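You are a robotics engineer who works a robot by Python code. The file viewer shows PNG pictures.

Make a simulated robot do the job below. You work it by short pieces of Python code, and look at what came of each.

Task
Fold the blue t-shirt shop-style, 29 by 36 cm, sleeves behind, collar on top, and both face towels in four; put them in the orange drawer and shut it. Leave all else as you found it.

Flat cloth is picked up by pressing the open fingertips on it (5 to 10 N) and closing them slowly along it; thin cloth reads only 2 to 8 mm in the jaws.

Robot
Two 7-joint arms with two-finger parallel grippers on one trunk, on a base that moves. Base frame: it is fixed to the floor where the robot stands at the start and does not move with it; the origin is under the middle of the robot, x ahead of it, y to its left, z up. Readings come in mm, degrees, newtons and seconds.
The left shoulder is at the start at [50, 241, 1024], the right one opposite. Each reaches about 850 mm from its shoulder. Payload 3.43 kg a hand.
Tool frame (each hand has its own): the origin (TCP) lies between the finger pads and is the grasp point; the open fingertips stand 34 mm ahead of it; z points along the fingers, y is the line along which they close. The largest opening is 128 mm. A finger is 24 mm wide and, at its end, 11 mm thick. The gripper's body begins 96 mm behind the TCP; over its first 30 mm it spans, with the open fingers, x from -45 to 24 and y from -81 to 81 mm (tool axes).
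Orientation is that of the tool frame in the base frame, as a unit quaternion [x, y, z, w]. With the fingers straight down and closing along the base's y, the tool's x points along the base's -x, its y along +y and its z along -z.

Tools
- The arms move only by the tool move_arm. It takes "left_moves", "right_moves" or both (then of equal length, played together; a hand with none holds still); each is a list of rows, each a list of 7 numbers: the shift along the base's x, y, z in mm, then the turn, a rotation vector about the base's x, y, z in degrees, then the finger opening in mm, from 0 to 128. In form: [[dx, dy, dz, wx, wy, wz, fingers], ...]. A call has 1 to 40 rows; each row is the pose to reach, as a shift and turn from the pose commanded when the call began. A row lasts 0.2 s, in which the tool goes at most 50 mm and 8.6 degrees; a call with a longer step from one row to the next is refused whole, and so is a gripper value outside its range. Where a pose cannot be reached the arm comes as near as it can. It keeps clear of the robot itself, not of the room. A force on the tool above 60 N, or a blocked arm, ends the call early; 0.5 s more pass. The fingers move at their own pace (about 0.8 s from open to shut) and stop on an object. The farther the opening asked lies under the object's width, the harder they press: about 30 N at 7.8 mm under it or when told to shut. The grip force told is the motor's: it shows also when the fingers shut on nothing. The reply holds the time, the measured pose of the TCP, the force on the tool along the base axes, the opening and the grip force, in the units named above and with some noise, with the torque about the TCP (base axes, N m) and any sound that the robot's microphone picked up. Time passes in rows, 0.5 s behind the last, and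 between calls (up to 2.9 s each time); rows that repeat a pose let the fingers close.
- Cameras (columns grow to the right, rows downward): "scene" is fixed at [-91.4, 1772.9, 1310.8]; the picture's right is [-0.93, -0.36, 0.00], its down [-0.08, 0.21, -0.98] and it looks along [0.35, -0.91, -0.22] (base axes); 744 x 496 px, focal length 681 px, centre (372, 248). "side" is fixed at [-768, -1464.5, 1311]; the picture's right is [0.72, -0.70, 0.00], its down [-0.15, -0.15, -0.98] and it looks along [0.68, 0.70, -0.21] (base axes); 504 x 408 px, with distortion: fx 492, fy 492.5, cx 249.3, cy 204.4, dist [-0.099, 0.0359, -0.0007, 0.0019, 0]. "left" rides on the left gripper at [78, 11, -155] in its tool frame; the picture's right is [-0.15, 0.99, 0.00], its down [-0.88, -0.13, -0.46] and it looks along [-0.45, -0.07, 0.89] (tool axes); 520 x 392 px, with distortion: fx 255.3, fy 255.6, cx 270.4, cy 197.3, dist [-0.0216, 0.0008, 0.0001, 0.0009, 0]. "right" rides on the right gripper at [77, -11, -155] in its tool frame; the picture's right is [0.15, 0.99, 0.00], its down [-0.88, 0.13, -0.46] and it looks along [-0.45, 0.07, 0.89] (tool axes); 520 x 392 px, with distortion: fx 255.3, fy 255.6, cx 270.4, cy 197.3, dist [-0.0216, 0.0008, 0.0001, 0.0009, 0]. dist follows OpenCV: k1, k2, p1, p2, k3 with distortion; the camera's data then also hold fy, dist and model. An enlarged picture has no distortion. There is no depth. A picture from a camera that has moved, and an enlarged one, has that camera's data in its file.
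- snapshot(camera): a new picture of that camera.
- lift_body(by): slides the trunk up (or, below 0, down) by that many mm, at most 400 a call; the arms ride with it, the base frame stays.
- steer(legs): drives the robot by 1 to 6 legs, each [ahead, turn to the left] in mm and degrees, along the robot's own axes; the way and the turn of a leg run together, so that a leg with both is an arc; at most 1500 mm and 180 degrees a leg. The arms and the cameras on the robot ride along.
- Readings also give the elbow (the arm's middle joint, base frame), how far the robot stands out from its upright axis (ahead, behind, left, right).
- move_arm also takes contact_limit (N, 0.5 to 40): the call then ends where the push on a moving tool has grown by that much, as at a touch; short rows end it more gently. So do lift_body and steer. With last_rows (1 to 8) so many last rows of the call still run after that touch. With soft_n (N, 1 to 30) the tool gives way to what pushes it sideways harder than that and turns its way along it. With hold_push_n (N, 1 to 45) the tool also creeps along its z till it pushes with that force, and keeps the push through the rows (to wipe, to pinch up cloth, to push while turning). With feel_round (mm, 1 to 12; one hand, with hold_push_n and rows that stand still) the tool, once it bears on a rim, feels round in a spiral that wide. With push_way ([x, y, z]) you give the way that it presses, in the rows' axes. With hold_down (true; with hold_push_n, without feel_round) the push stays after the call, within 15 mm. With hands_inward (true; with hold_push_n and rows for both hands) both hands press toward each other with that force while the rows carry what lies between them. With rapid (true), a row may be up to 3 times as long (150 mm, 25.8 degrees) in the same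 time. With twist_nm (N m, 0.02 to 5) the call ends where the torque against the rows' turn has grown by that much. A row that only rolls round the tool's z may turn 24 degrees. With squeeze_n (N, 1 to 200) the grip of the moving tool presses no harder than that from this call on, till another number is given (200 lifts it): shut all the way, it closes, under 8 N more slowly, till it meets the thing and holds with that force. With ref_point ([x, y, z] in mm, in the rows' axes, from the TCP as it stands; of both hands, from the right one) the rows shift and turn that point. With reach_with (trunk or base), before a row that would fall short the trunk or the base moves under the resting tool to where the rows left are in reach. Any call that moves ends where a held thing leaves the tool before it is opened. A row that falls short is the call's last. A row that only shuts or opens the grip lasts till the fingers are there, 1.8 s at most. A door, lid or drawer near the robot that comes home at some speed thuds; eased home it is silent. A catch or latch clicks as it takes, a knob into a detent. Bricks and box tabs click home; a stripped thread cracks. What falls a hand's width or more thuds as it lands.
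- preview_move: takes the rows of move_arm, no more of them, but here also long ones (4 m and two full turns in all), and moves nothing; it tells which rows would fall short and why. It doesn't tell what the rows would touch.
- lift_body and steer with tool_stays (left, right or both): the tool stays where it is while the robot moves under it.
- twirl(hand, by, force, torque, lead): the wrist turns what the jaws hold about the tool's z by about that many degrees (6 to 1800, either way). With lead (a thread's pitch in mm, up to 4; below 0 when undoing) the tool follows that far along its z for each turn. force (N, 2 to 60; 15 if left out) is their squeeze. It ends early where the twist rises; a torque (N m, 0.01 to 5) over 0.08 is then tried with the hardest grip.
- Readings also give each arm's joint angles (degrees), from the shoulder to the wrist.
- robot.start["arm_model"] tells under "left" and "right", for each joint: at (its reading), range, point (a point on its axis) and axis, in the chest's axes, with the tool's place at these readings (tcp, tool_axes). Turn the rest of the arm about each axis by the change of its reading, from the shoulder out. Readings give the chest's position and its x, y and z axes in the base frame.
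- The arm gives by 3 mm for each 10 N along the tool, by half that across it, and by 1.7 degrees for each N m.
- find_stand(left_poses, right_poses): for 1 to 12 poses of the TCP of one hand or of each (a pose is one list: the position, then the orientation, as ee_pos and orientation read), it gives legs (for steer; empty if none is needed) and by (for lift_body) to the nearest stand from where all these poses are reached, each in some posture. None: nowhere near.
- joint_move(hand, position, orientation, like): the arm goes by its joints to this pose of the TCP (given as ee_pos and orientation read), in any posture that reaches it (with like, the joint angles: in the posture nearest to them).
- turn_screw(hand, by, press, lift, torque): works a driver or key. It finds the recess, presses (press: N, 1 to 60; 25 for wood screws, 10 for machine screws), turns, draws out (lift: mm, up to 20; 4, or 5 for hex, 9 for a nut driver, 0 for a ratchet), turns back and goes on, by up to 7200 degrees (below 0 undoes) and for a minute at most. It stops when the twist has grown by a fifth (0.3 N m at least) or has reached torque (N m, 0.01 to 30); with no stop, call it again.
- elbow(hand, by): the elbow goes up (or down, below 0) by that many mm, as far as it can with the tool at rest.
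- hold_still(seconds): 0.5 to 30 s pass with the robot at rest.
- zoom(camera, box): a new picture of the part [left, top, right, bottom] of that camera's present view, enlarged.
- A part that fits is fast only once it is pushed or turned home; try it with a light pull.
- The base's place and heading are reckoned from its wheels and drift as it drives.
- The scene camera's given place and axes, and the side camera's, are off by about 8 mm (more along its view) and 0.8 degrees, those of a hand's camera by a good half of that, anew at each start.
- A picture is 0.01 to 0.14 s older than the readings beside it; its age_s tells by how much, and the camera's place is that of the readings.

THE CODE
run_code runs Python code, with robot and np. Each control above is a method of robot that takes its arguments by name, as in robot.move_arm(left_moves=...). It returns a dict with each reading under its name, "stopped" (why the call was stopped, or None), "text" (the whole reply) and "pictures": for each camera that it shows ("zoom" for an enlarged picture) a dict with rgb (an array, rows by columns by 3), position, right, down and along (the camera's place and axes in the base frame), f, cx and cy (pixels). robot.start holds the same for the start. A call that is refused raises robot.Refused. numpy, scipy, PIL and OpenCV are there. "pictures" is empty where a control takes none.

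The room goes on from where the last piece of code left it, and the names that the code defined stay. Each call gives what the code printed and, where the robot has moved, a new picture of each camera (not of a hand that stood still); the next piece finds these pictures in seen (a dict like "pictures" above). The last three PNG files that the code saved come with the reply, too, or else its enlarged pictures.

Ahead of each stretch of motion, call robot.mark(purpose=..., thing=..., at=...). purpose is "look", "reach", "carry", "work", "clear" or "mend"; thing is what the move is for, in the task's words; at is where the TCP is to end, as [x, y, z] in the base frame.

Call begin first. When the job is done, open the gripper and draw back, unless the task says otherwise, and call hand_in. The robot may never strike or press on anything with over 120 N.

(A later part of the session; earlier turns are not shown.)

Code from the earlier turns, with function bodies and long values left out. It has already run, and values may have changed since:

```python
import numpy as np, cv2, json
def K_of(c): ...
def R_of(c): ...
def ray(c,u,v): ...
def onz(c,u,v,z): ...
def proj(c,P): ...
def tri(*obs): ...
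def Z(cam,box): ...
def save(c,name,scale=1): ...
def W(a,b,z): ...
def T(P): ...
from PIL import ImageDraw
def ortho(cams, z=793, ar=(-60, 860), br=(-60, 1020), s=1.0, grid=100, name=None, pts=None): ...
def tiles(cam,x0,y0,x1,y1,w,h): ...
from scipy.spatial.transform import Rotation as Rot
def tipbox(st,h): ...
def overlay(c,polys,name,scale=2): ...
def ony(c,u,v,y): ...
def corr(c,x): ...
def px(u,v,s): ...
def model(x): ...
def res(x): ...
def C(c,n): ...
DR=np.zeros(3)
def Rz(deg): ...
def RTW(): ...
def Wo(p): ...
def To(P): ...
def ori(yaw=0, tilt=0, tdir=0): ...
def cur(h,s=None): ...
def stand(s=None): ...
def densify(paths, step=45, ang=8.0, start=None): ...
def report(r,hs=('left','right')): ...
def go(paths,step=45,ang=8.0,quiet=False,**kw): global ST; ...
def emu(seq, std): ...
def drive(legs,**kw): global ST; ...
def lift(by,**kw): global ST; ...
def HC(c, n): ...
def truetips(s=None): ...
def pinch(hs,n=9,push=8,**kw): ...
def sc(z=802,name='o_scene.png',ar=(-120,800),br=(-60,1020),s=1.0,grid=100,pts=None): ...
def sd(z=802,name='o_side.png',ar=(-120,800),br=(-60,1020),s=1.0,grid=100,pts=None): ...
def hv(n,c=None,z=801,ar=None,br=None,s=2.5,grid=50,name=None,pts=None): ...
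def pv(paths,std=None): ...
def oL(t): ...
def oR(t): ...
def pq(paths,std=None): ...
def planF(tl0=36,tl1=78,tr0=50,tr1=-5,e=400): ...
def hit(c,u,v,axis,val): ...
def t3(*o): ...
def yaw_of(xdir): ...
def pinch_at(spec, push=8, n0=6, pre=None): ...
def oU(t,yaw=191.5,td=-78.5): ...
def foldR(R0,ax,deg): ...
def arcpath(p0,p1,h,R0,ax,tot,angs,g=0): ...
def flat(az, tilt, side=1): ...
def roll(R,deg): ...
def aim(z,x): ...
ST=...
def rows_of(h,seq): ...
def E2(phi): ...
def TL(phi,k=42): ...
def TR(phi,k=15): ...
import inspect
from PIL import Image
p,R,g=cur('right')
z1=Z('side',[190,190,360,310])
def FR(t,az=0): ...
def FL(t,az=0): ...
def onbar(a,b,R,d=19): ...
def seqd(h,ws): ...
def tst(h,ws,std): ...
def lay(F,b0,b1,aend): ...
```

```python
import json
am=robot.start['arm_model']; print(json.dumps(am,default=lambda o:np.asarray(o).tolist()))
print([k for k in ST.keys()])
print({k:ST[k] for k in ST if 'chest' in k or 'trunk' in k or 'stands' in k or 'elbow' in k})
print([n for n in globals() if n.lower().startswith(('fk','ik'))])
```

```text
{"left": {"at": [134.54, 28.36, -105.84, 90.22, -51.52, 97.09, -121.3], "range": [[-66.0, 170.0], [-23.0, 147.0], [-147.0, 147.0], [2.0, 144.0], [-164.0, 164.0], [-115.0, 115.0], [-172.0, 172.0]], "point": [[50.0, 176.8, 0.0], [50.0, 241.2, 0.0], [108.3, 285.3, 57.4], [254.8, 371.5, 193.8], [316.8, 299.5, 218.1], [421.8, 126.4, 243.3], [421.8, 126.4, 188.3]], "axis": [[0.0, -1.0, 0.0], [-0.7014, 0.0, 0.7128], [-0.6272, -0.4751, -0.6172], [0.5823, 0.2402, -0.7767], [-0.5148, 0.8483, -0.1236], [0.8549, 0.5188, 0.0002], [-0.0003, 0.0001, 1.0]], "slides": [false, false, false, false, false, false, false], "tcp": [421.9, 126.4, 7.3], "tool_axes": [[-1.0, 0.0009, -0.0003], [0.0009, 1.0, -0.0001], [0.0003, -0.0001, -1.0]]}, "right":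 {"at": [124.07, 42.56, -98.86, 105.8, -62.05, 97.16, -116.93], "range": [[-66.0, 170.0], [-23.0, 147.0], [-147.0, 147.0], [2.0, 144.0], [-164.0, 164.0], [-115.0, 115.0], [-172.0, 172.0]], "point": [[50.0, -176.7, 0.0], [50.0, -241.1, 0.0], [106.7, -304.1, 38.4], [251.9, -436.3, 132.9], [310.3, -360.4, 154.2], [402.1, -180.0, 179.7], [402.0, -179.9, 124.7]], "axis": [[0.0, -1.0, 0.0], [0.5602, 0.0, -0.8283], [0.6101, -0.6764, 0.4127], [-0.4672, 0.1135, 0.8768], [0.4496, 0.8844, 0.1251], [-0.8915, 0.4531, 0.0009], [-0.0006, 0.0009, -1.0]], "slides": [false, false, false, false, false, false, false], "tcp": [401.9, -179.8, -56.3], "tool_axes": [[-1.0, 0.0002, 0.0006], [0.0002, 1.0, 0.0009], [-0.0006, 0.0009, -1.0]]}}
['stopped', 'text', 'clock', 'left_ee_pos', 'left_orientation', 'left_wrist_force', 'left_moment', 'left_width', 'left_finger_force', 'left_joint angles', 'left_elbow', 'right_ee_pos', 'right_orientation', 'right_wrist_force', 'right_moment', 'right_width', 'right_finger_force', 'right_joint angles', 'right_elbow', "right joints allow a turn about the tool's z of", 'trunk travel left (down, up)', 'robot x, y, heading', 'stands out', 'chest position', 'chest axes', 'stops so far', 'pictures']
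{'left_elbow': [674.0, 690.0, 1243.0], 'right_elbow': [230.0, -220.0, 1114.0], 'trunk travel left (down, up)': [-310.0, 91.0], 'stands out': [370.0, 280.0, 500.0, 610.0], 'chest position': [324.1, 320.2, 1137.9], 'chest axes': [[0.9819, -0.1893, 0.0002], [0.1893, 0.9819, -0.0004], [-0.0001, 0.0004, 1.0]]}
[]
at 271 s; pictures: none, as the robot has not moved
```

```python
AM={h:{k:np.array(v,float) for k,v in am[h].items()} for h in am}
def rod(ax,th):
    K=np.array([[0,-ax[2],ax[1]],[ax[2],0,-ax[0]],[-ax[1],ax[0],0]]); return np.eye(3)+np.sin(th)*K+(1-np.cos(th))*K@K
def fk(h,q):
    m=AM[h]; R=np.eye(3); t=np.zeros(3); pts=[];axs=[]
    for i in range(7):
        ax=m['axis'][i]/np.linalg.norm(m['axis'][i]); p=m['point'][i]
        pts.append(R@p+t); axs.append(R@ax)
        Ri=rod(ax,np.radians(q[i]-m['at'][i])); t=t+R@(p-Ri@p); R=R@Ri
    return R@m['tcp']+t,R@m['tool_axes'].T,np.array(pts),np.array(axs)
def toch(tip,R,std):
    Rr=Rz(-std[2]); return Rr@(np.array(tip,float)-R[:,2]*34-np.array([std[0],std[1],std[3]])),Rr@R
def ik(h,p,R,q0,it=60,mar=2):
    q=np.array(q0,float); lo=AM[h]['range'][:,0]+mar; hi=AM[h]['range'][:,1]-mar
    for k in range(it):
        pp,RR_,pts,axs=fk(h,q); e=np.r_[(p-pp)/300,Rot.from_matrix(R@RR_.T).as_rotvec()]
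        if np.linalg.norm(e)<2e-3: return q,True
        J=np.r_[np.cross(axs,pp-pts).T/300,axs.T]
        for _ in range(2):
            dq=J.T@np.linalg.solve(J@J.T+1e-3*np.eye(6),e)
            bl=((q<=lo+1e-6)&(dq<0))|((q>=hi-1e-6)&(dq>0))
            if not bl.any(): break
            J=J.copy();J[:,bl]=0
        dq=np.degrees(dq); dq*=min(1,20/max(1e-9,np.abs(dq).max())); q=np.clip(q+dq,lo,hi)
    return q,False
for h in ('left','right'):
    p,R,_,_=fk(h,ST[h+'_joint angles']); t_,R_=toch(*cur(h)[:2],stand()); print(h,(p-t_).round(1),np.degrees(Rot.from_matrix(R@R_.T).magnitude()).round(2))
rng=np.random.default_rng(0)
def sols(h,tip,R,std,n=60):
    p,Rc=toch(tip,R,std); out=[]
    for i in range(n):
        q,ok=ik(h,p,Rc,rng.uniform(AM[h]['range'][:,0],AM[h]['range'][:,1]))
        if ok and all(np.abs(q-o).max()>18 for o in out): out.append(q)
    return sorted(out,key=lambda q:(q[5]>0,q[2]))
std=(-610,430,0,1100)
for nm,h,tip,R in [('shirtR','right',(-3,165,805),FR(65)),('shirtR end','right',(-290,205,645),FR(0)),('pinkL','left',(-3,760,805),FL(65)),('pink end','left',(-200,720,645),FL(0))]:
    print(nm)
    for q in sols(h,tip,R,std): print('   ',q.round().astype(int).tolist(),'elbow',fk(h,q)[2][3].round())
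```

```text
left [-1.3 -1.7 -0.2] 0.26
right [-0.2 -1.8 -0.3] 0.16
shirtR
    [99, 49, -139, 115, -7, -58, 34] elbow [ 263. -466.   19.]
    [48, 59, -76, 115, -6, -55, -4] elbow [ 184. -498. -113.]
    [31, 55, -55, 115, -4, -54, -17] elbow [ 160. -486. -157.]
    [4, 18, -8, 115, 2, -53, -71] elbow [  92. -336. -293.]
    [8, -21, 20, 115, 7, -56, -122] elbow [ 111. -137. -286.]
shirtR end
    [99, 42, -143, 123, 67, -48, -4] elbow [ 288. -440.   23.]
    [63, 57, -98, 123, 60, -73, -18] elbow [ 215. -489.  -88.]
    [19, 48, -47, 123, 46, -96, -35] elbow [ 134. -461. -203.]
    [64, 57, -100, 123, -120, 72, 162] elbow [ 217. -489.  -84.]
    [48, 57, -82, 123, -124, 80, 157] elbow [ 191. -489. -122.]
    [23, 50, -51, 123, -132, 93, 147] elbow [ 144. -469. -190.]
    [5, 34, -27, 123, -146, 108, 131] elbow [  92. -406. -260.]
pinkL
    [103, 59, -144, 113, -14, -48, 35] elbow [220. 500.  22.]
    [68, 69, -99, 113, -8, -44, 10] elbow [170. 523. -53.]
    [30, 65, -54, 113, -2, -43, -13] elbow [ 133.  515. -120.]
    [11, 53, -26, 113, 5, -43, -36] elbow [ 103.  483. -187.]
    [5, 41, -13, 113, 10, -45, -55] elbow [  88.  442. -234.]
    [-64, 141, 11, 113, -17, -54, 62] elbow [278. 433.  89.]
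    [9, -7, 23, 113, 17, -59, -118] elbow [ 115.  209. -302.]
    [104, -21, 145, 113, -8, -70, 132] elbow [340. 142.  53.]
pink end
    [99, 48, -139, 104, 85, -48, -34] elbow [269. 461.  18.]
    [72, 57, -102, 104, 73, -67, -39] elbow [224. 491. -60.]
    [23, 44, -35, 104, 49, -96, -55] elbow [ 156.  450. -205.]
    [19, -19, 27, 104, -27, -111, -122] elbow [ 161.  146. -274.]
    [102, 45, -144, 104, -92, 44, 146] elbow [278. 450.  32.]
    [80, 56, -113, 104, -104, 62, 143] elbow [236. 487. -39.]
    [50, 57, -73, 104, -115, 78, 137] elbow [ 196.  490. -116.]
    [27, 47, -41, 104, -128, 93, 128] elbow [ 162.  460. -189.]
    [12, 22, -9, 104, -155, 111, 105] elbow [ 131.  355. -278.]
    [18, -19, 26, 104, 154, 111, 59] elbow [ 160.  149. -275.]
at 271 s; pictures: none, as the robot has not moved
```

```python
sdc=C(robot.snapshot(camera='side')['pictures']['side'],'side')
for nm,(u,v) in [('chest caster R',(255,733)),('chest caster L',(40,778)),('wheel R',(408,1040)),('chair leg',(470,885))]:
    print(nm,hit(sdc,*px(u,v,2.5),2,0))
print('start',To([0,0,0]))
std=(-610,430,0,1138)
def track(h,ws,q,std):
    out=[]
    for tip,R,g in [ws[0][:3]]+densify({h:ws[1:]},step=60,ang=12,start={h:ws[0][:3]})[h]:
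        q,ok=ik(h,*toch(tip,R,std),q); out.append((q.round().astype(int).tolist(),ok))
    return out
ws=[((-260,380,800),FR(60),30),(onbar(-36,430,FR(60)),FR(60),30),(onbar(-240,430,FR(25)),FR(25),10),(onbar(-390,430,FR(0)),FR(0),10)]
for o in track('right',ws,[70,55,-100,115,-7,-55,15],std): print(o)
```

```text
chest caster R [-101.7 2016.6    0. ]
chest caster L [-679.3 2009.8    0. ]
wheel R [-310.5  487.3    0. ]
chair leg [ 23.7 914.2   0. ]
start [-520.26  318.18    0.  ]
([30, 21, -100, 132, -36, -112, -4], True)
([33, 22, -95, 123, -30, -103, -1], True)
([35, 20, -92, 114, -26, -94, 0], True)
([37, 18, -90, 103, -23, -85, 2], True)
([39, 14, -89, 90, -21, -76, 4], True)
([42, 8, -88, 75, -20, -67, 6], True)
([40, 12, -86, 87, -11, -75, -1], True)
([38, 13, -84, 96, -3, -82, -5], True)
([37, 14, -83, 102, 5, -89, -7], True)
([34, 14, -81, 107, 12, -95, -8], True)
([32, 14, -79, 111, 18, -100, -8], True)
([29, 13, -78, 114, 23, -104, -7], True)
([25, 13, -77, 116, 29, -108, -5], True)
at 273 s; pictures: none, as the robot has not moved
```

```python
p,R,g=cur('right')
P={'right':[(p+[0,0,45],R,124),((0,300,930),ori(-35),70)]}
print(pq(densify(P)))
robot.mark(purpose='clear',thing='blue t-shirt',at=Wo([0,300,964]).tolist())
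go(P)
from scipy.optimize import fsolve
def simleg(s,legs):
    a,b,h=s
    for L,t in legs:
        n=50
        for i in range(n):
            h+=t/n/2; a+=L/n*np.cos(np.radians(h)); b+=L/n*np.sin(np.radians(h)); h+=t/n/2
    return np.array([a,b,h])
s0=stand()[:3]
mk=lambda x:[[-110,x[0]],[x[1],0],[-110,-x[0]-s0[2]]]
x=fsolve(lambda x:simleg(s0,mk(x))[:2]-[-610,430],[49,-230]); legs=[[round(float(a),1),round(float(b),1)] for a,b in mk(x)]; print(legs,simleg(s0,legs))
cr=hv('right',z=815,ar=(-100,300),br=(40,560),s=2.0)
```

```text
OK
t 275.0 stopped None stand [-267.   693.8    0.6 1139. ]
  right tip [ -1.9 300.4 928. ] z [-0.  0. -1.] x [-0.82  0.57  0.  ] open 69.9 grip 0.2 F [ 0.6  0.2 -1.4] q [119, 102, -102, 135, -82, 106, -109]
   right joints allow a turn about the tool's z of: [280.0, -60.0] | stops so far: 1
[[-110.0, 48.8], [-229.5, 0.0], [-110.0, -49.4]] [-609.85  429.85    0.01]
at 275 s; pictures: scene, right, side, right.png
```

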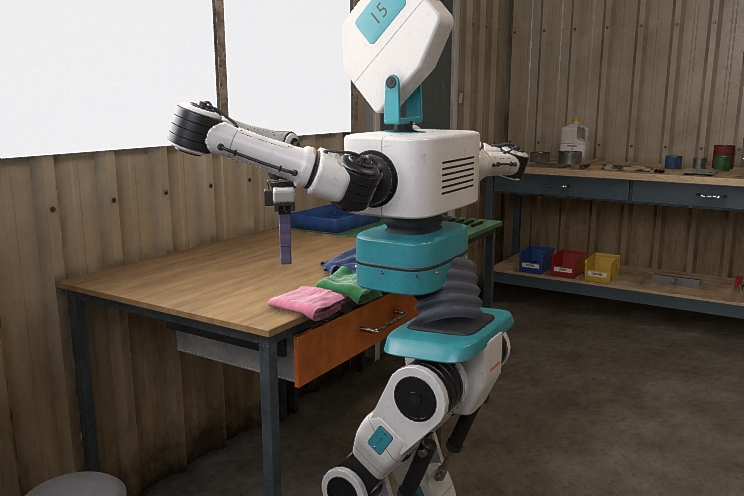

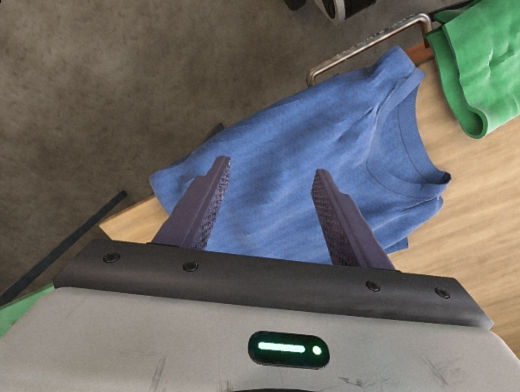

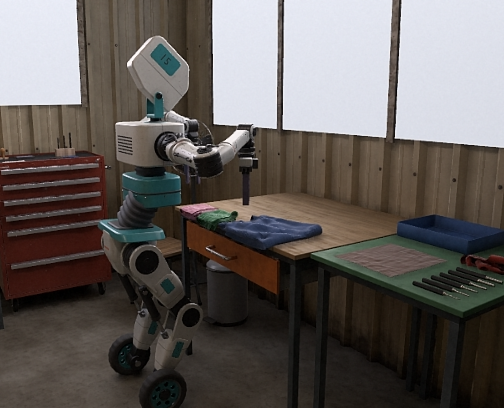

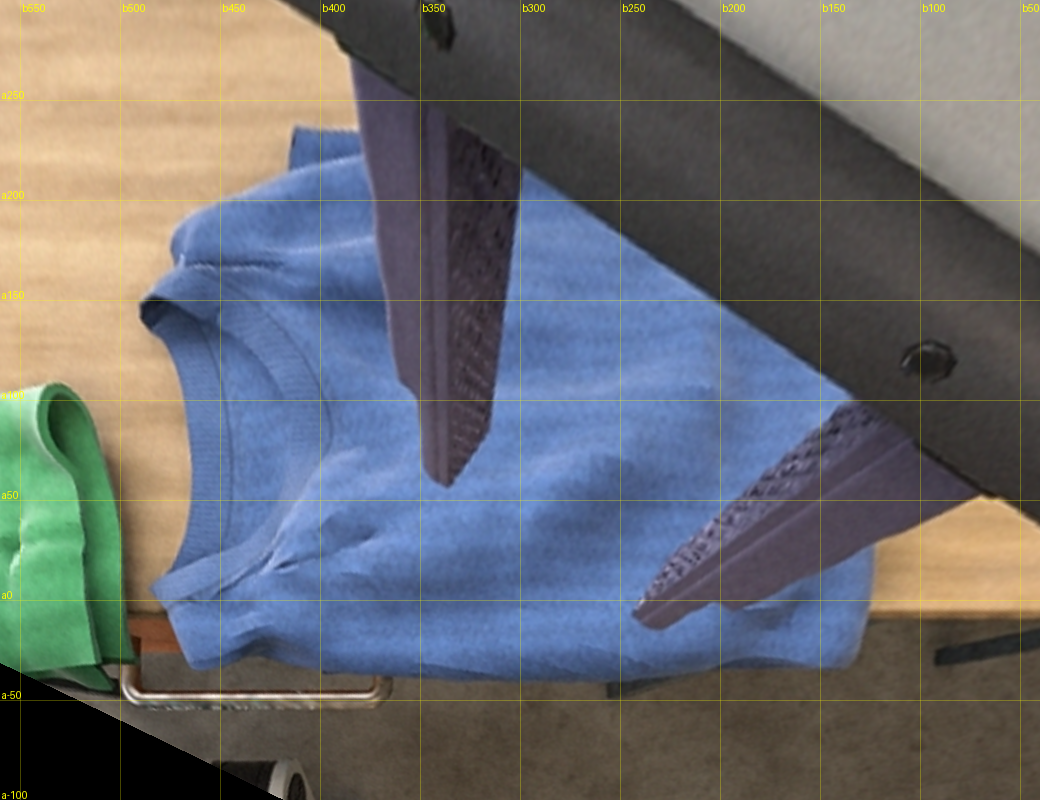

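```python
cR_a=HC(cr,'right')
robot.mark(purpose='reach',thing='orange drawer',at=Wo([-346,36,964]).tolist())
drive(legs)
print(ST['stands out'])
```

```text
t 281.4 stopped None stand [-598.8  422.5   -0.5 1139. ]
  left tip [-294.3  553.5  927. ] z [ 0.01 -0.02 -1.  ] x [-0.79 -0.62  0.  ] open 43.2 grip 0.1 F [ 0.2  2.9 -2. ] q [116, 41, -104, 132, -73, 79, -54]
  right tip [-346.8   25.3  927.4] z [-0.  0. -1.] x [-0.81  0.59  0.  ] open 69.9 grip 0.0 F [-1.5 -1.8 -0.2] q [119, 102, -102, 135, -82, 106, -109]
   stops so far: 1
[370.0, 280.0, 490.0, 610.0]
at 281 s; pictures: scene, right, left, side
```

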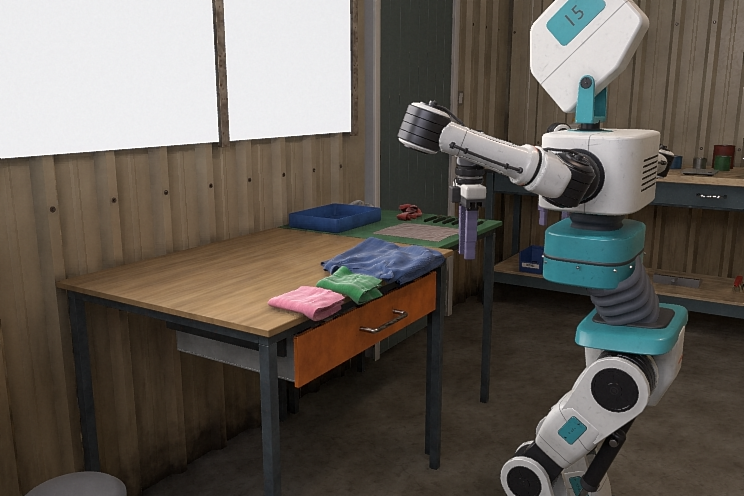

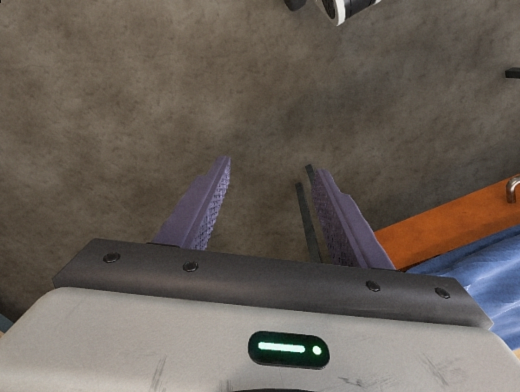

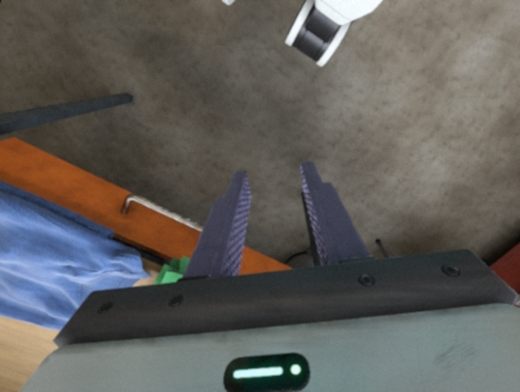

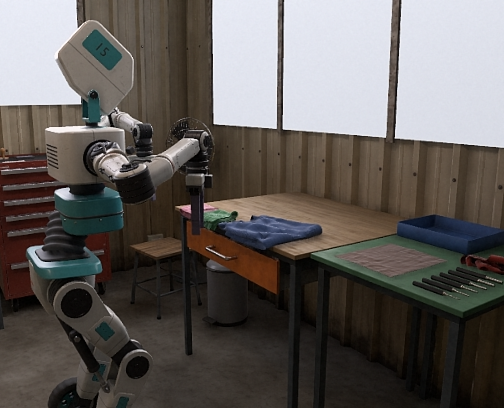

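```python
std=stand()
def tipq(h,q,std):
    p,R,pts,_=fk(h,q); Rr=Rz(std[2]); o=np.array([std[0],std[1],std[3]])
    return o+Rr@(p+R[:,2]*34),Rr@R,(pts@Rr.T)+o
def jpath(h,q1,n=8):
    q0=np.array(ST[h+'_joint angles'])
    for t in np.linspace(0,1,n+1):
        q=q0+(np.array(q1)-q0)*t; tip,R,pts=tipq(h,q,stand()); print('  ',tip.round(),'z',R[:,2].round(2),'wrist',pts[5].round(),'elbow',pts[3].round())
qR,ok=ik('right',*toch((-190,400,770),FR(60),std),[60,45,-105,115,-20,-75,15]); print(qR.round(),ok); jpath('right',qR)
qL,ok=ik('left',*toch((-150,750,870),FL(65),std),[75,62,-105,115,-8,-50,10]); print(qL.round(),ok); jpath('left',qL)
```

```text
[  46.   16. -107.  119.  -18. -106.   11.] True
   [-342.   22.  927.] z [-0.  0. -1.] wrist [-341.   21. 1197.] elbow [-590. -126. 1114.]
   [-281.  144.  917.] z [ 0.08  0.33 -0.94] wrist [-303.   55. 1171.] elbow [-539. -129. 1140.]
   [-244.  270.  928.] z [ 0.11  0.64 -0.76] wrist [-275.   95. 1132.] elbow [-482. -122. 1148.]
   [-212.  372.  953.] z [ 0.18  0.85 -0.49] wrist [-260.  141. 1085.] elbow [-426. -104. 1138.]
   [-171.  437.  971.] z [ 0.33  0.91 -0.24] wrist [-261.  191. 1034.] elbow [-378.  -76. 1112.]
   [-128.  465.  958.] z [ 0.56  0.82 -0.1 ] wrist [-280.  243.  986.] elbow [-341.  -38. 1072.]
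   [-105.  461.  907.] z [ 0.78  0.61 -0.14] wrist [-316.  297.  944.] elbow [-321.    6. 1023.]
   [-123.  436.  833.] z [ 0.9   0.32 -0.31] wrist [-365.  349.  916.] elbow [-319.   57.  973.]
   [-190.  400.  770.] z [ 0.87 -0.   -0.5 ] wrist [-424.  400.  905.] elbow [-335.  113.  926.]
[  69.   91. -114.  142.  -26.  -54.   16.] False
   [-289.  550.  927.] z [ 0.01 -0.02 -1.  ] wrist [-292.  554. 1197.] elbow [-322.  850. 1244.]
   [-326.  492.  916.] z [-0.16 -0.34 -0.93] wrist [-282.  583. 1167.] elbow [-332.  876. 1212.]
   [-336.  441.  933.] z [-0.21 -0.63 -0.75] wrist [-280.  611. 1135.] elbow [-350.  899. 1183.]
   [-315.  411.  960.] z [-0.11 -0.84 -0.53] wrist [-284.  638. 1103.] elbow [-373.  920. 1158.]
   [-265.  411.  982.] z [ 0.11 -0.94 -0.33] wrist [-295.  664. 1072.] elbow [-401.  938. 1138.]
   [-203.  450.  983.] z [ 0.41 -0.89 -0.22] wrist [-313.  689. 1043.] elbow [-433.  952. 1125.]
   [-149.  525.  959.] z [ 0.69 -0.69 -0.22] wrist [-335.  712. 1018.] elbow [-467.  963. 1118.]
   [-126.  630.  916.] z [ 0.87 -0.38 -0.3 ] wrist [-363.  733.  997.] elbow [-501.  970. 1119.]
   [-148.  751.  868.] z [ 0.91 -0.   -0.42] wrist [-393.  752.  982.] elbow [-535.  973. 1127.]
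at 281 s; pictures: none, as the robot has not moved
```

```python
def jm(h,tip,R,like):
    global ST
    q=Rot.from_matrix(RTW()@R).as_quat(); p=Wo(np.array(tip,float)-R[:,2]*34)
    ST=robot.joint_move(hand=h,position=p.tolist(),orientation=q.tolist(),like=[float(v) for v in like]); report(ST,[h]); return ST
tipL=(-110,735,865)
qL,ok=ik('left',*toch(tipL,FL(60),std),[75,62,-105,115,-8,-50,10]); print(qL.round(),ok); jpath('left',qL,6)
if ok:
    robot.mark(purpose='reach',thing='face towels',at=Wo(np.array(tipL)-FL(60)[:,2]*34).tolist())
    jm('left',tipL,FL(60),qL)
```

```text
[  74.   83. -110.  138.   -6.  -55.    6.] True
   [-289.  550.  927.] z [ 0.01 -0.02 -1.  ] wrist [-292.  554. 1197.] elbow [-322.  850. 1244.]
   [-338.  465.  930.] z [-0.22 -0.45 -0.87] wrist [-280.  586. 1164.] elbow [-334.  879. 1207.]
   [-328.  402.  976.] z [-0.19 -0.8  -0.57] wrist [-276.  618. 1129.] elbow [-355.  905. 1174.]
   [-255.  392. 1016.] z [ 0.1  -0.95 -0.28] wrist [-281.  649. 1092.] elbow [-383.  927. 1148.]
   [-157.  452. 1011.] z [ 0.51 -0.84 -0.17] wrist [-295.  679. 1058.] elbow [-416.  945. 1129.]
   [-93. 576. 951.] z [ 0.83 -0.49 -0.28] wrist [-316.  708. 1026.] elbow [-454.  959. 1119.]
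   [-110.  735.  865.] z [ 0.87  0.   -0.5 ] wrist [-344.  735. 1000.] elbow [-493.  968. 1117.]
t 284.9 stopped None stand [-598.9  422.6   -0.5 1139.8]
  left tip [-110.3  735.9  865.5] z [ 0.87  0.   -0.5 ] x [0. 1. 0.] open 43.2 grip 0.1 F [-1.4  3.8 -0.4] q [68, 82, -103, 137, -6, -56, 5]
   stops so far: 1
at 285 s; pictures: scene, left, side
```

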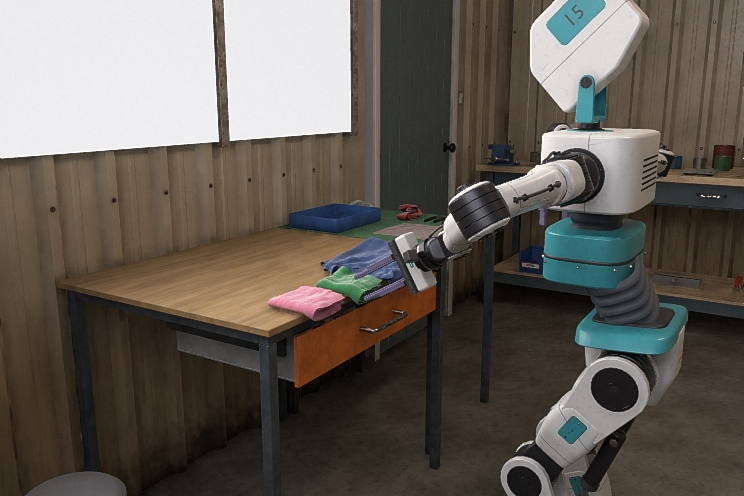

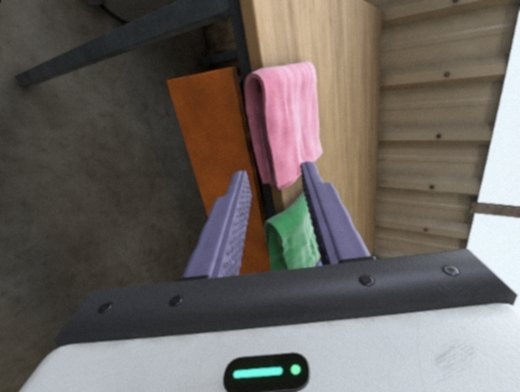

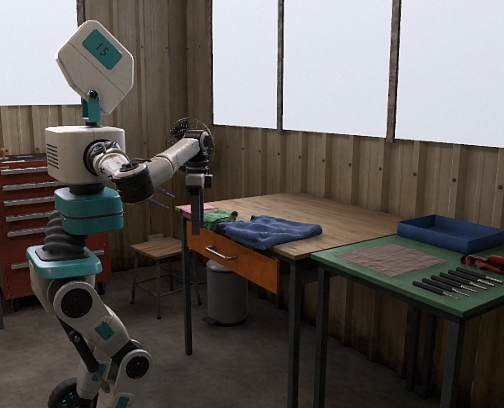

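```python
tipR=(-150,425,745)
qR,ok=ik('right',*toch(tipR,FR(60),stand()),[60,25,-120,110,-20,-85,15]); print(qR.round(),ok); jpath('right',qR,6)
GEO=[[(0,0,797),(0,948,797),(776,948,797),(776,0,797),(0,0,797)],[(0,0,777),(0,948,777)],[(7,109,618),(7,839,618),(7,839,746),(7,109,746),(7,109,618)],[(7,383,685),(-36,383,685),(-36,565,685),(7,565,685)]]
cl=robot.snapshot(camera='left')['pictures']['left']
```

```text
[  52.   11. -110.  107.  -11.  -99.   17.] True
   [-342.   22.  927.] z [-0.  0. -1.] wrist [-342.   22. 1197.] elbow [-590. -126. 1115.]
   [-263.  183.  921.] z [ 0.08  0.44 -0.9 ] wrist [-285.   65. 1162.] elbow [-516. -128. 1147.]
   [-207.  333.  943.] z [ 0.14  0.79 -0.6 ] wrist [-246.  121. 1106.] elbow [-436. -107. 1148.]
   [-143.  432.  958.] z [ 0.34  0.9  -0.29] wrist [-233.  190. 1037.] elbow [-365.  -67. 1120.]
   [-82. 470. 920.] z [ 0.63  0.75 -0.17] wrist [-254.  266.  967.] elbow [-317.  -10. 1068.]
   [-75. 461. 830.] z [ 0.86  0.42 -0.3 ] wrist [-306.  346.  910.] elbow [-298.   61. 1005.]
   [-150.  425.  745.] z [ 0.87  0.   -0.5 ] wrist [-384.  425.  880.] elbow [-312.  141.  946.]
at 285 s; pictures: none, as the robot has not moved
```

```python
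tipR=(-205,400,745)
qR,ok=ik('right',*toch(tipR,FR(50),stand()),[60,25,-120,110,-20,-85,15]); print(qR.round(),ok); jpath('right',qR,8)
if ok:
    robot.mark(purpose='reach',thing='handle of the orange drawer',at=Wo([-49,430,692]).tolist())
    jm('right',tipR,FR(50),qR)
cr=robot.snapshot(camera='right')['pictures']['right']
def ovl(c,h,polys,name,scale=2.5):
    c=HC(c,h) if h in('left','right') else C(c,h)
    im=Image.fromarray(c['rgb'].astype(np.uint8)).resize((int(c['rgb'].shape[1]*scale),int(c['rgb'].shape[0]*scale)),Image.LANCZOS); d=ImageDraw.Draw(im)
    for P in polys:
        for p,q in zip(P[:-1],P[1:]):
            pts=np.array([W(*(np.array(p)+(np.array(q)-np.array(p))*t)) for t in np.linspace(0,1,40)])
            dep=(pts-np.array(c['position']))@np.array(c['along']); rad=np.linalg.norm(pts-np.array(c['position']),axis=1)
            pts=pts[dep>0.5*rad]
            if len(pts)>1: d.line([tuple(x) for x in (proj(c,pts)+0.5)*scale-0.5],fill=(0,255,255))
    im.save(name); return c
cL1=ovl(cl,'left',GEO,'a.png'); cR1=ovl(cr,'right',GEO,'b.png')
```

```text
[  51.   15. -108.  120.   -3. -104.   16.] True
   [-342.   22.  927.] z [-0.  0. -1.] wrist [-342.   22. 1197.] elbow [-590. -126. 1115.]
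   [-287.  151.  920.] z [ 0.06  0.35 -0.94] wrist [-304.   56. 1173.] elbow [-538. -129. 1141.]
   [-254.  278.  938.] z [ 0.08  0.67 -0.74] wrist [-276.   97. 1137.] elbow [-482. -122. 1150.]
   [-221.  379.  968.] z [ 0.15  0.87 -0.47] wrist [-260.  143. 1093.] elbow [-426. -103. 1143.]
   [-175.  441.  982.] z [ 0.32  0.92 -0.23] wrist [-260.  193. 1046.] elbow [-376.  -75. 1120.]
   [-128.  467.  958.] z [ 0.55  0.82 -0.15] wrist [-277.  245. 1000.] elbow [-337.  -37. 1083.]
   [-106.  463.  892.] z [ 0.75  0.61 -0.25] wrist [-309.  298.  960.] elbow [-313.    8. 1039.]
   [-132.  438.  808.] z [ 0.83  0.32 -0.46] wrist [-355.  351.  931.] elbow [-307.   60.  991.]
   [-205.  400.  745.] z [ 0.77  0.   -0.64] wrist [-412.  400.  918.] elbow [-317.  116.  946.]
t 290.1 stopped None stand [-598.9  422.5   -0.5 1139.1]
  right tip [-205.1  399.8  744.9] z [ 0.76  0.   -0.64] x [ 0. -1.  0.] open 69.9 grip 0.1 F [ 0.2 -0.7 -1.3] q [50, 17, -105, 120, -5, -103, 13]
   stops so far: 1
at 290 s; pictures: scene, right, side, a.png, b.png
```

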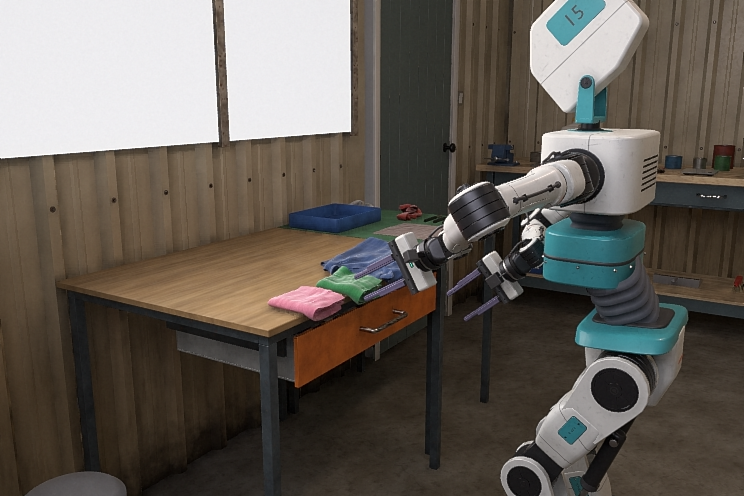

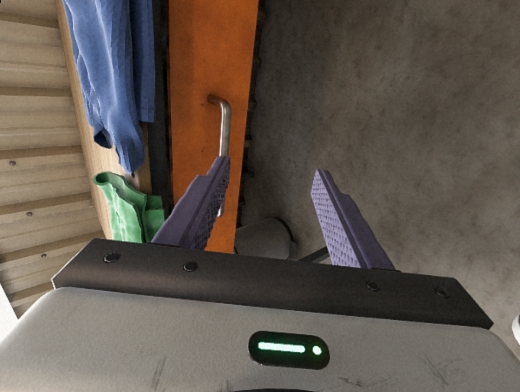

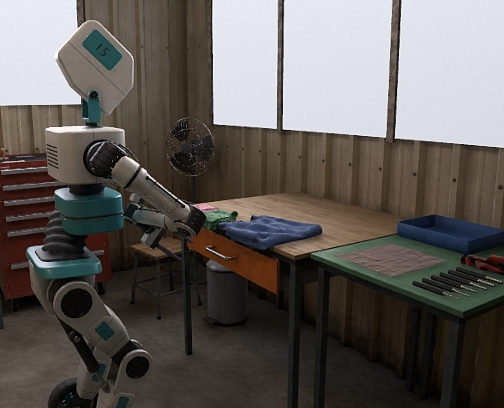

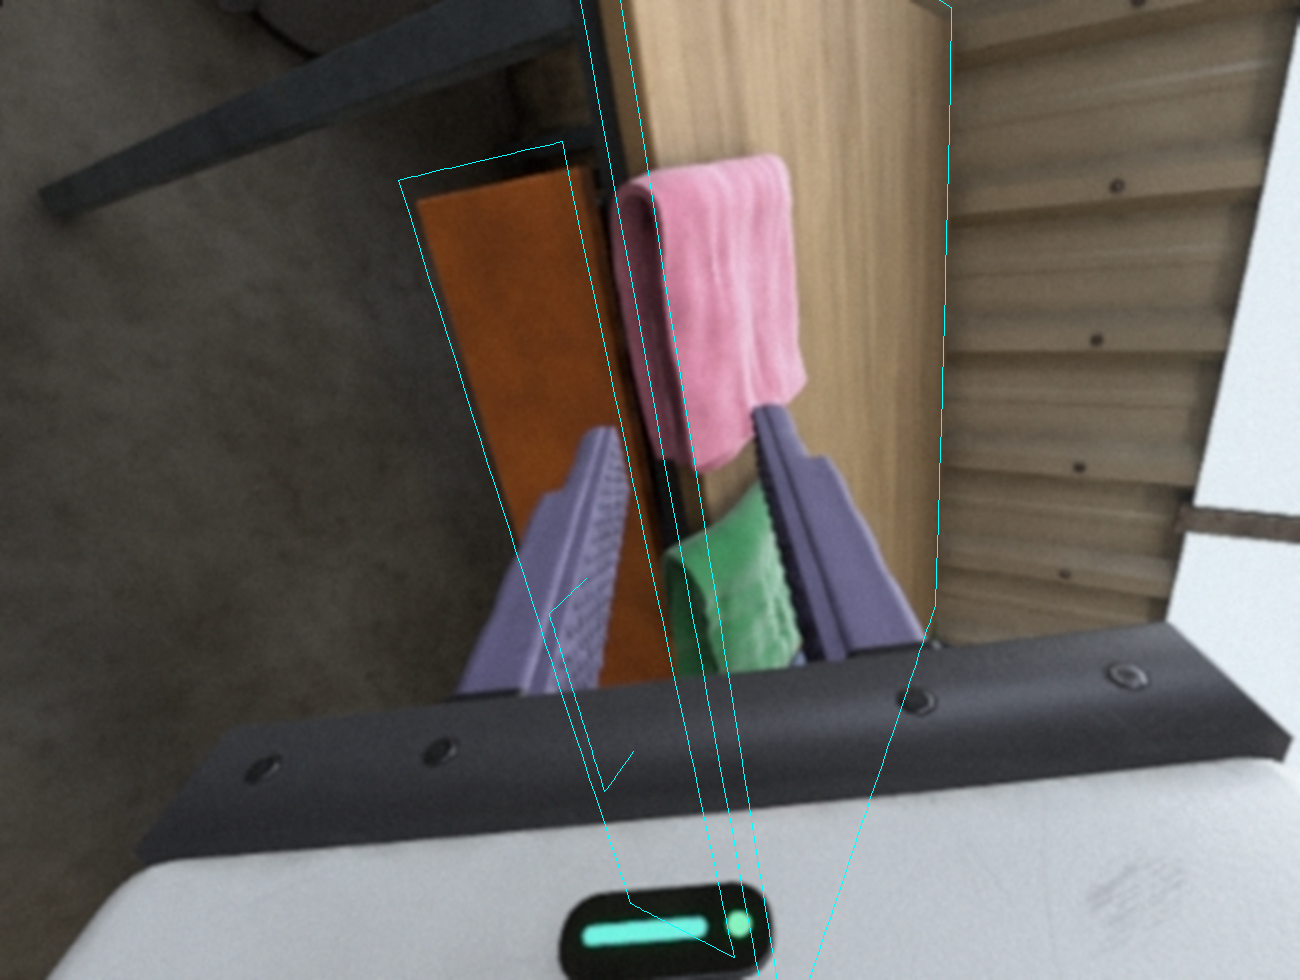

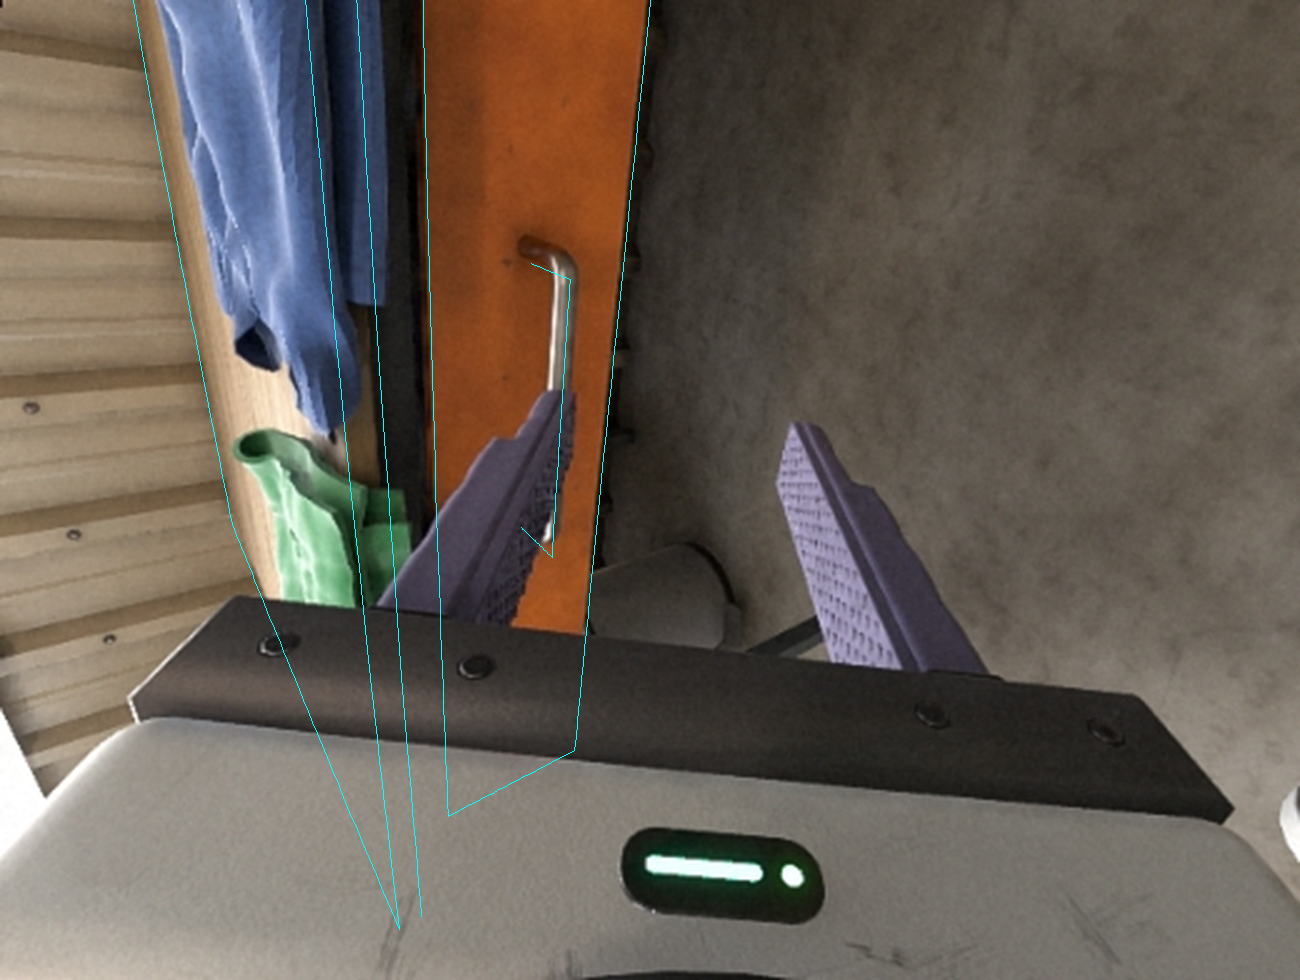

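```python
zl=Z('left',[150,0,310,120]); zr=Z('right',[120,70,280,230]); save(zl,'a.png',2); save(zr,'b.png',2)
print(zl['rgb'].shape,zr['rgb'].shape); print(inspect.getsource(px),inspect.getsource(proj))
```

```text
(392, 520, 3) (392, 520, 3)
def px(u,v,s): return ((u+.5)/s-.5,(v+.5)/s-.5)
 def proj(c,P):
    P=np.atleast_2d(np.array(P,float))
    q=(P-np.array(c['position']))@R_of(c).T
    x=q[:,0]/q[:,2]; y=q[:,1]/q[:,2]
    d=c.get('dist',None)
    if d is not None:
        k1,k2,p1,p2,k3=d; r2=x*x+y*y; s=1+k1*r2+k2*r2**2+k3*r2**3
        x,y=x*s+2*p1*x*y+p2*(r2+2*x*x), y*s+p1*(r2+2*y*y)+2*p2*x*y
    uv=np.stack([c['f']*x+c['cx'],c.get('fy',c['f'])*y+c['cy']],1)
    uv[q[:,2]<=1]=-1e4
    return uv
at 290 s; pictures: a.png, b.png
```

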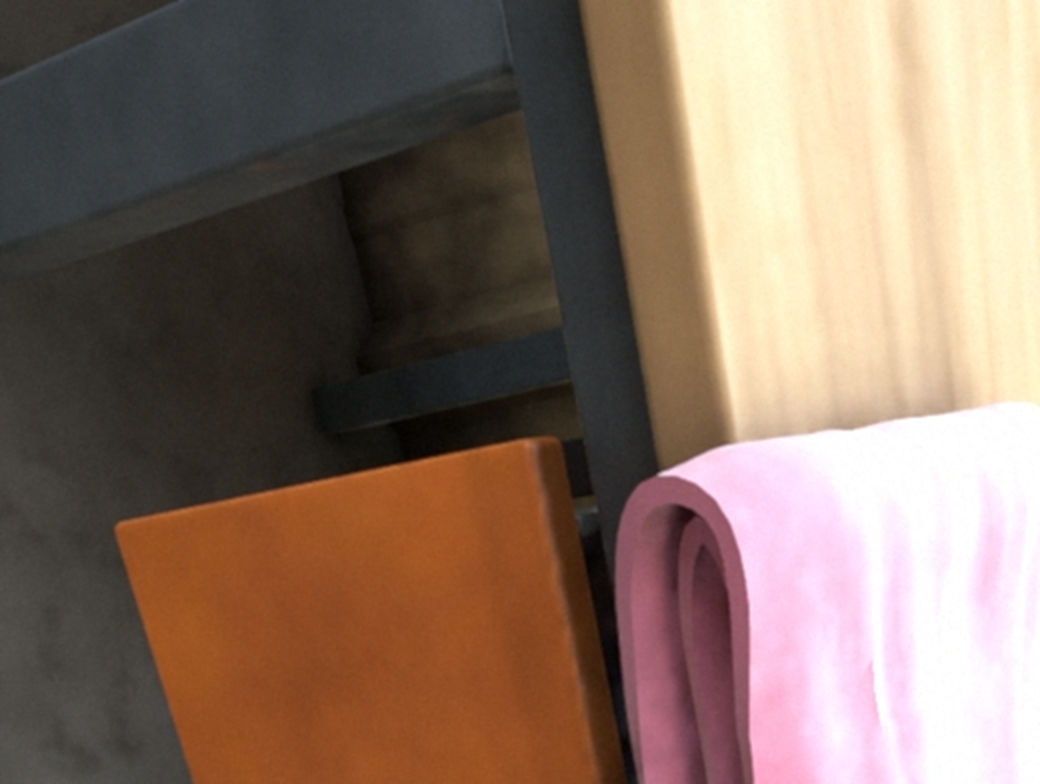

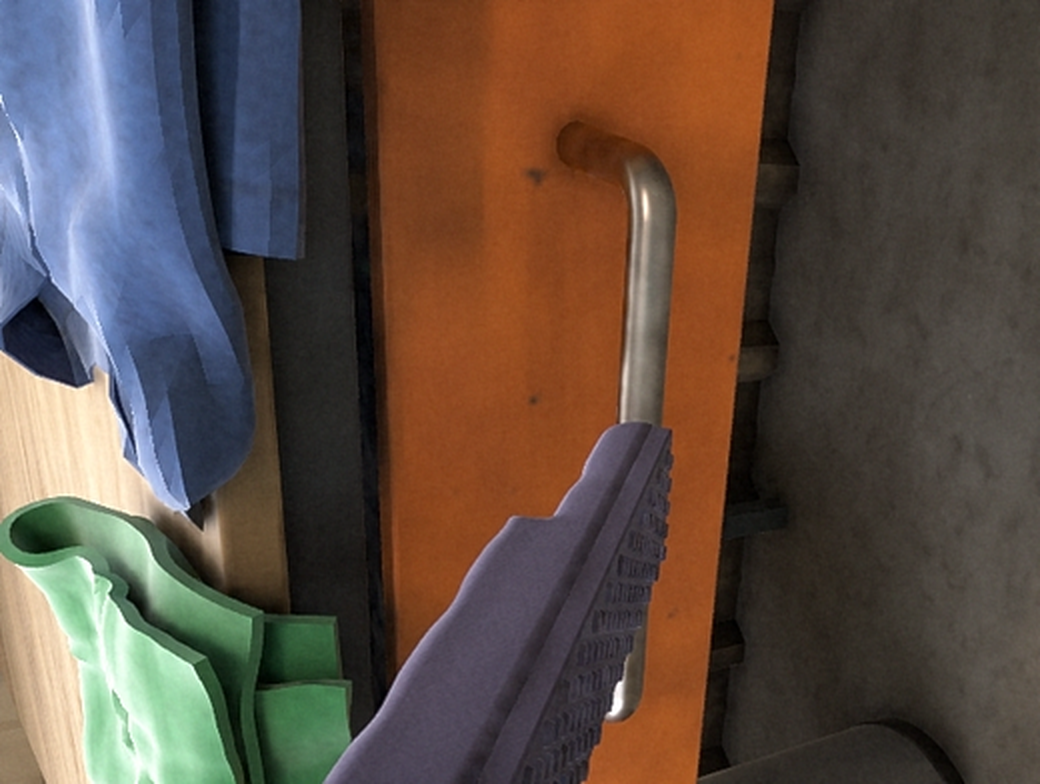

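```python
def chk():
    ZL=HC(zl,'left'); ZR=HC(zr,'right')
    print('table top edge L',hit(ZL,*px(667,0,2),2,797),hit(ZL,*px(733,430,2),2,797),' lower',hit(ZL,*px(580,0,2),2,777),hit(ZL,*px(655,450,2),2,777))
    print('table top edge R',hit(ZR,*px(224,540,2),2,797),' lower',hit(ZR,*px(263,280,2),2,777),hit(ZR,*px(291,600,2),2,777))
    print('far corner',hit(HC(cl,'left'),*px(953,8,2.5),2,797))
    print('drawer TL',hit(ZL,*px(528,439,2),2,746),'BL',hit(ZL,*px(114,524,2),2,618))
    print('drawer top R',hit(ZR,*px(376,0,2),2,746),hit(ZR,*px(396,660,2),2,746),'bottom',hit(ZR,*px(773,0,2),2,618),hit(ZR,*px(698,780,2),2,618))
    print('post',hit(ZR,*px(578,144,2),2,685),'bar',hit(ZR,*px(651,240,2),2,685),hit(ZR,*px(641,410,2),2,685),hit(ZR,*px(622,700,2),2,685))
chk()
```

```text
table top edge L [ 10.  884.5 797. ] [  9.8 821.  797. ]  lower [ 14.5 889.7 777. ] [ 13.3 820.2 777. ]
table top edge R [  0.1 482.  797. ]  lower [ 14.9 413.8 777. ] [ 12.2 510.9 777. ]
far corner [783.7 948.5 797. ]
drawer TL [ 15.4 826.3 746. ] BL [ 15.4 825.9 618. ]
drawer top R [  8.5 340.9 746. ] [ 10.6 539.2 746. ] bottom [ 11.2 327.9 618. ] [ 10.3 630.9 618. ]
post [ 11.7 374.3 685. ] bar [-32.6 392.6 685. ] [-32.9 443.5 685. ] [-32.3 548.  685. ]
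at 290 s; pictures: none, as the robot has not moved
```

```python
DR[0]+=0.7;DR[1]+=-11;DR[2]+=-0.3
chk()
Rg=FR(50); G=onbar(-36,432,Rg)
P={'right':[(G-Rg[:,2]*55,Rg,38),(G,Rg,36,3)]}
full={'right':P['right']+[(onbar(-286,432,FR(5)),FR(5),0),(onbar(-390,432,FR(0)),FR(0),0)]}
print(pq(densify(full)))
robot.mark(purpose='reach',thing='handle of the orange drawer',at=Wo(G-Rg[:,2]*34).tolist())
go(P)
cr=robot.snapshot(camera='right')['pictures']['right']; ovl(cr,'right',GEO,'b.png',2)
z1=Z('scene',[330,270,450,350]); save(z1,'c.png',1.3)
```

```text
table top edge L [  4.4 895.5 797. ] [  4.6 832.1 797. ]  lower [  8.9 900.7 777. ] [  8.1 831.3 777. ]
table top edge R [ -3.3 493.  797. ]  lower [ 11.9 424.8 777. ] [  8.6 521.9 777. ]
far corner [777.8 963.6 797. ]
drawer TL [ 10.2 837.3 746. ] BL [ 10.2 836.9 618. ]
drawer top R [  5.8 351.9 746. ] [  6.9 550.2 746. ] bottom [  8.6 338.9 618. ] [  6.1 641.9 618. ]
post [  8.8 385.3 685. ] bar [-35.5 403.4 685. ] [-36.1 454.3 685. ] [-36.1 558.8 685. ]
OK
t 291.9 stopped None stand [-602.   430.4   -0.2 1139.6]
  right tip [-21.1 432.  672.8] z [ 0.77 -0.   -0.64] x [-0. -1. -0.] open 37.8 grip 0.0 F [-1.5 -0.7  0.8] q [54, 9, -98, 77, 3, -68, 7]
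   right joints allow a turn about the tool's z of: [180.0, -220.0] | stops so far: 1
at 292 s; pictures: scene, right, side, b.png, c.png
```

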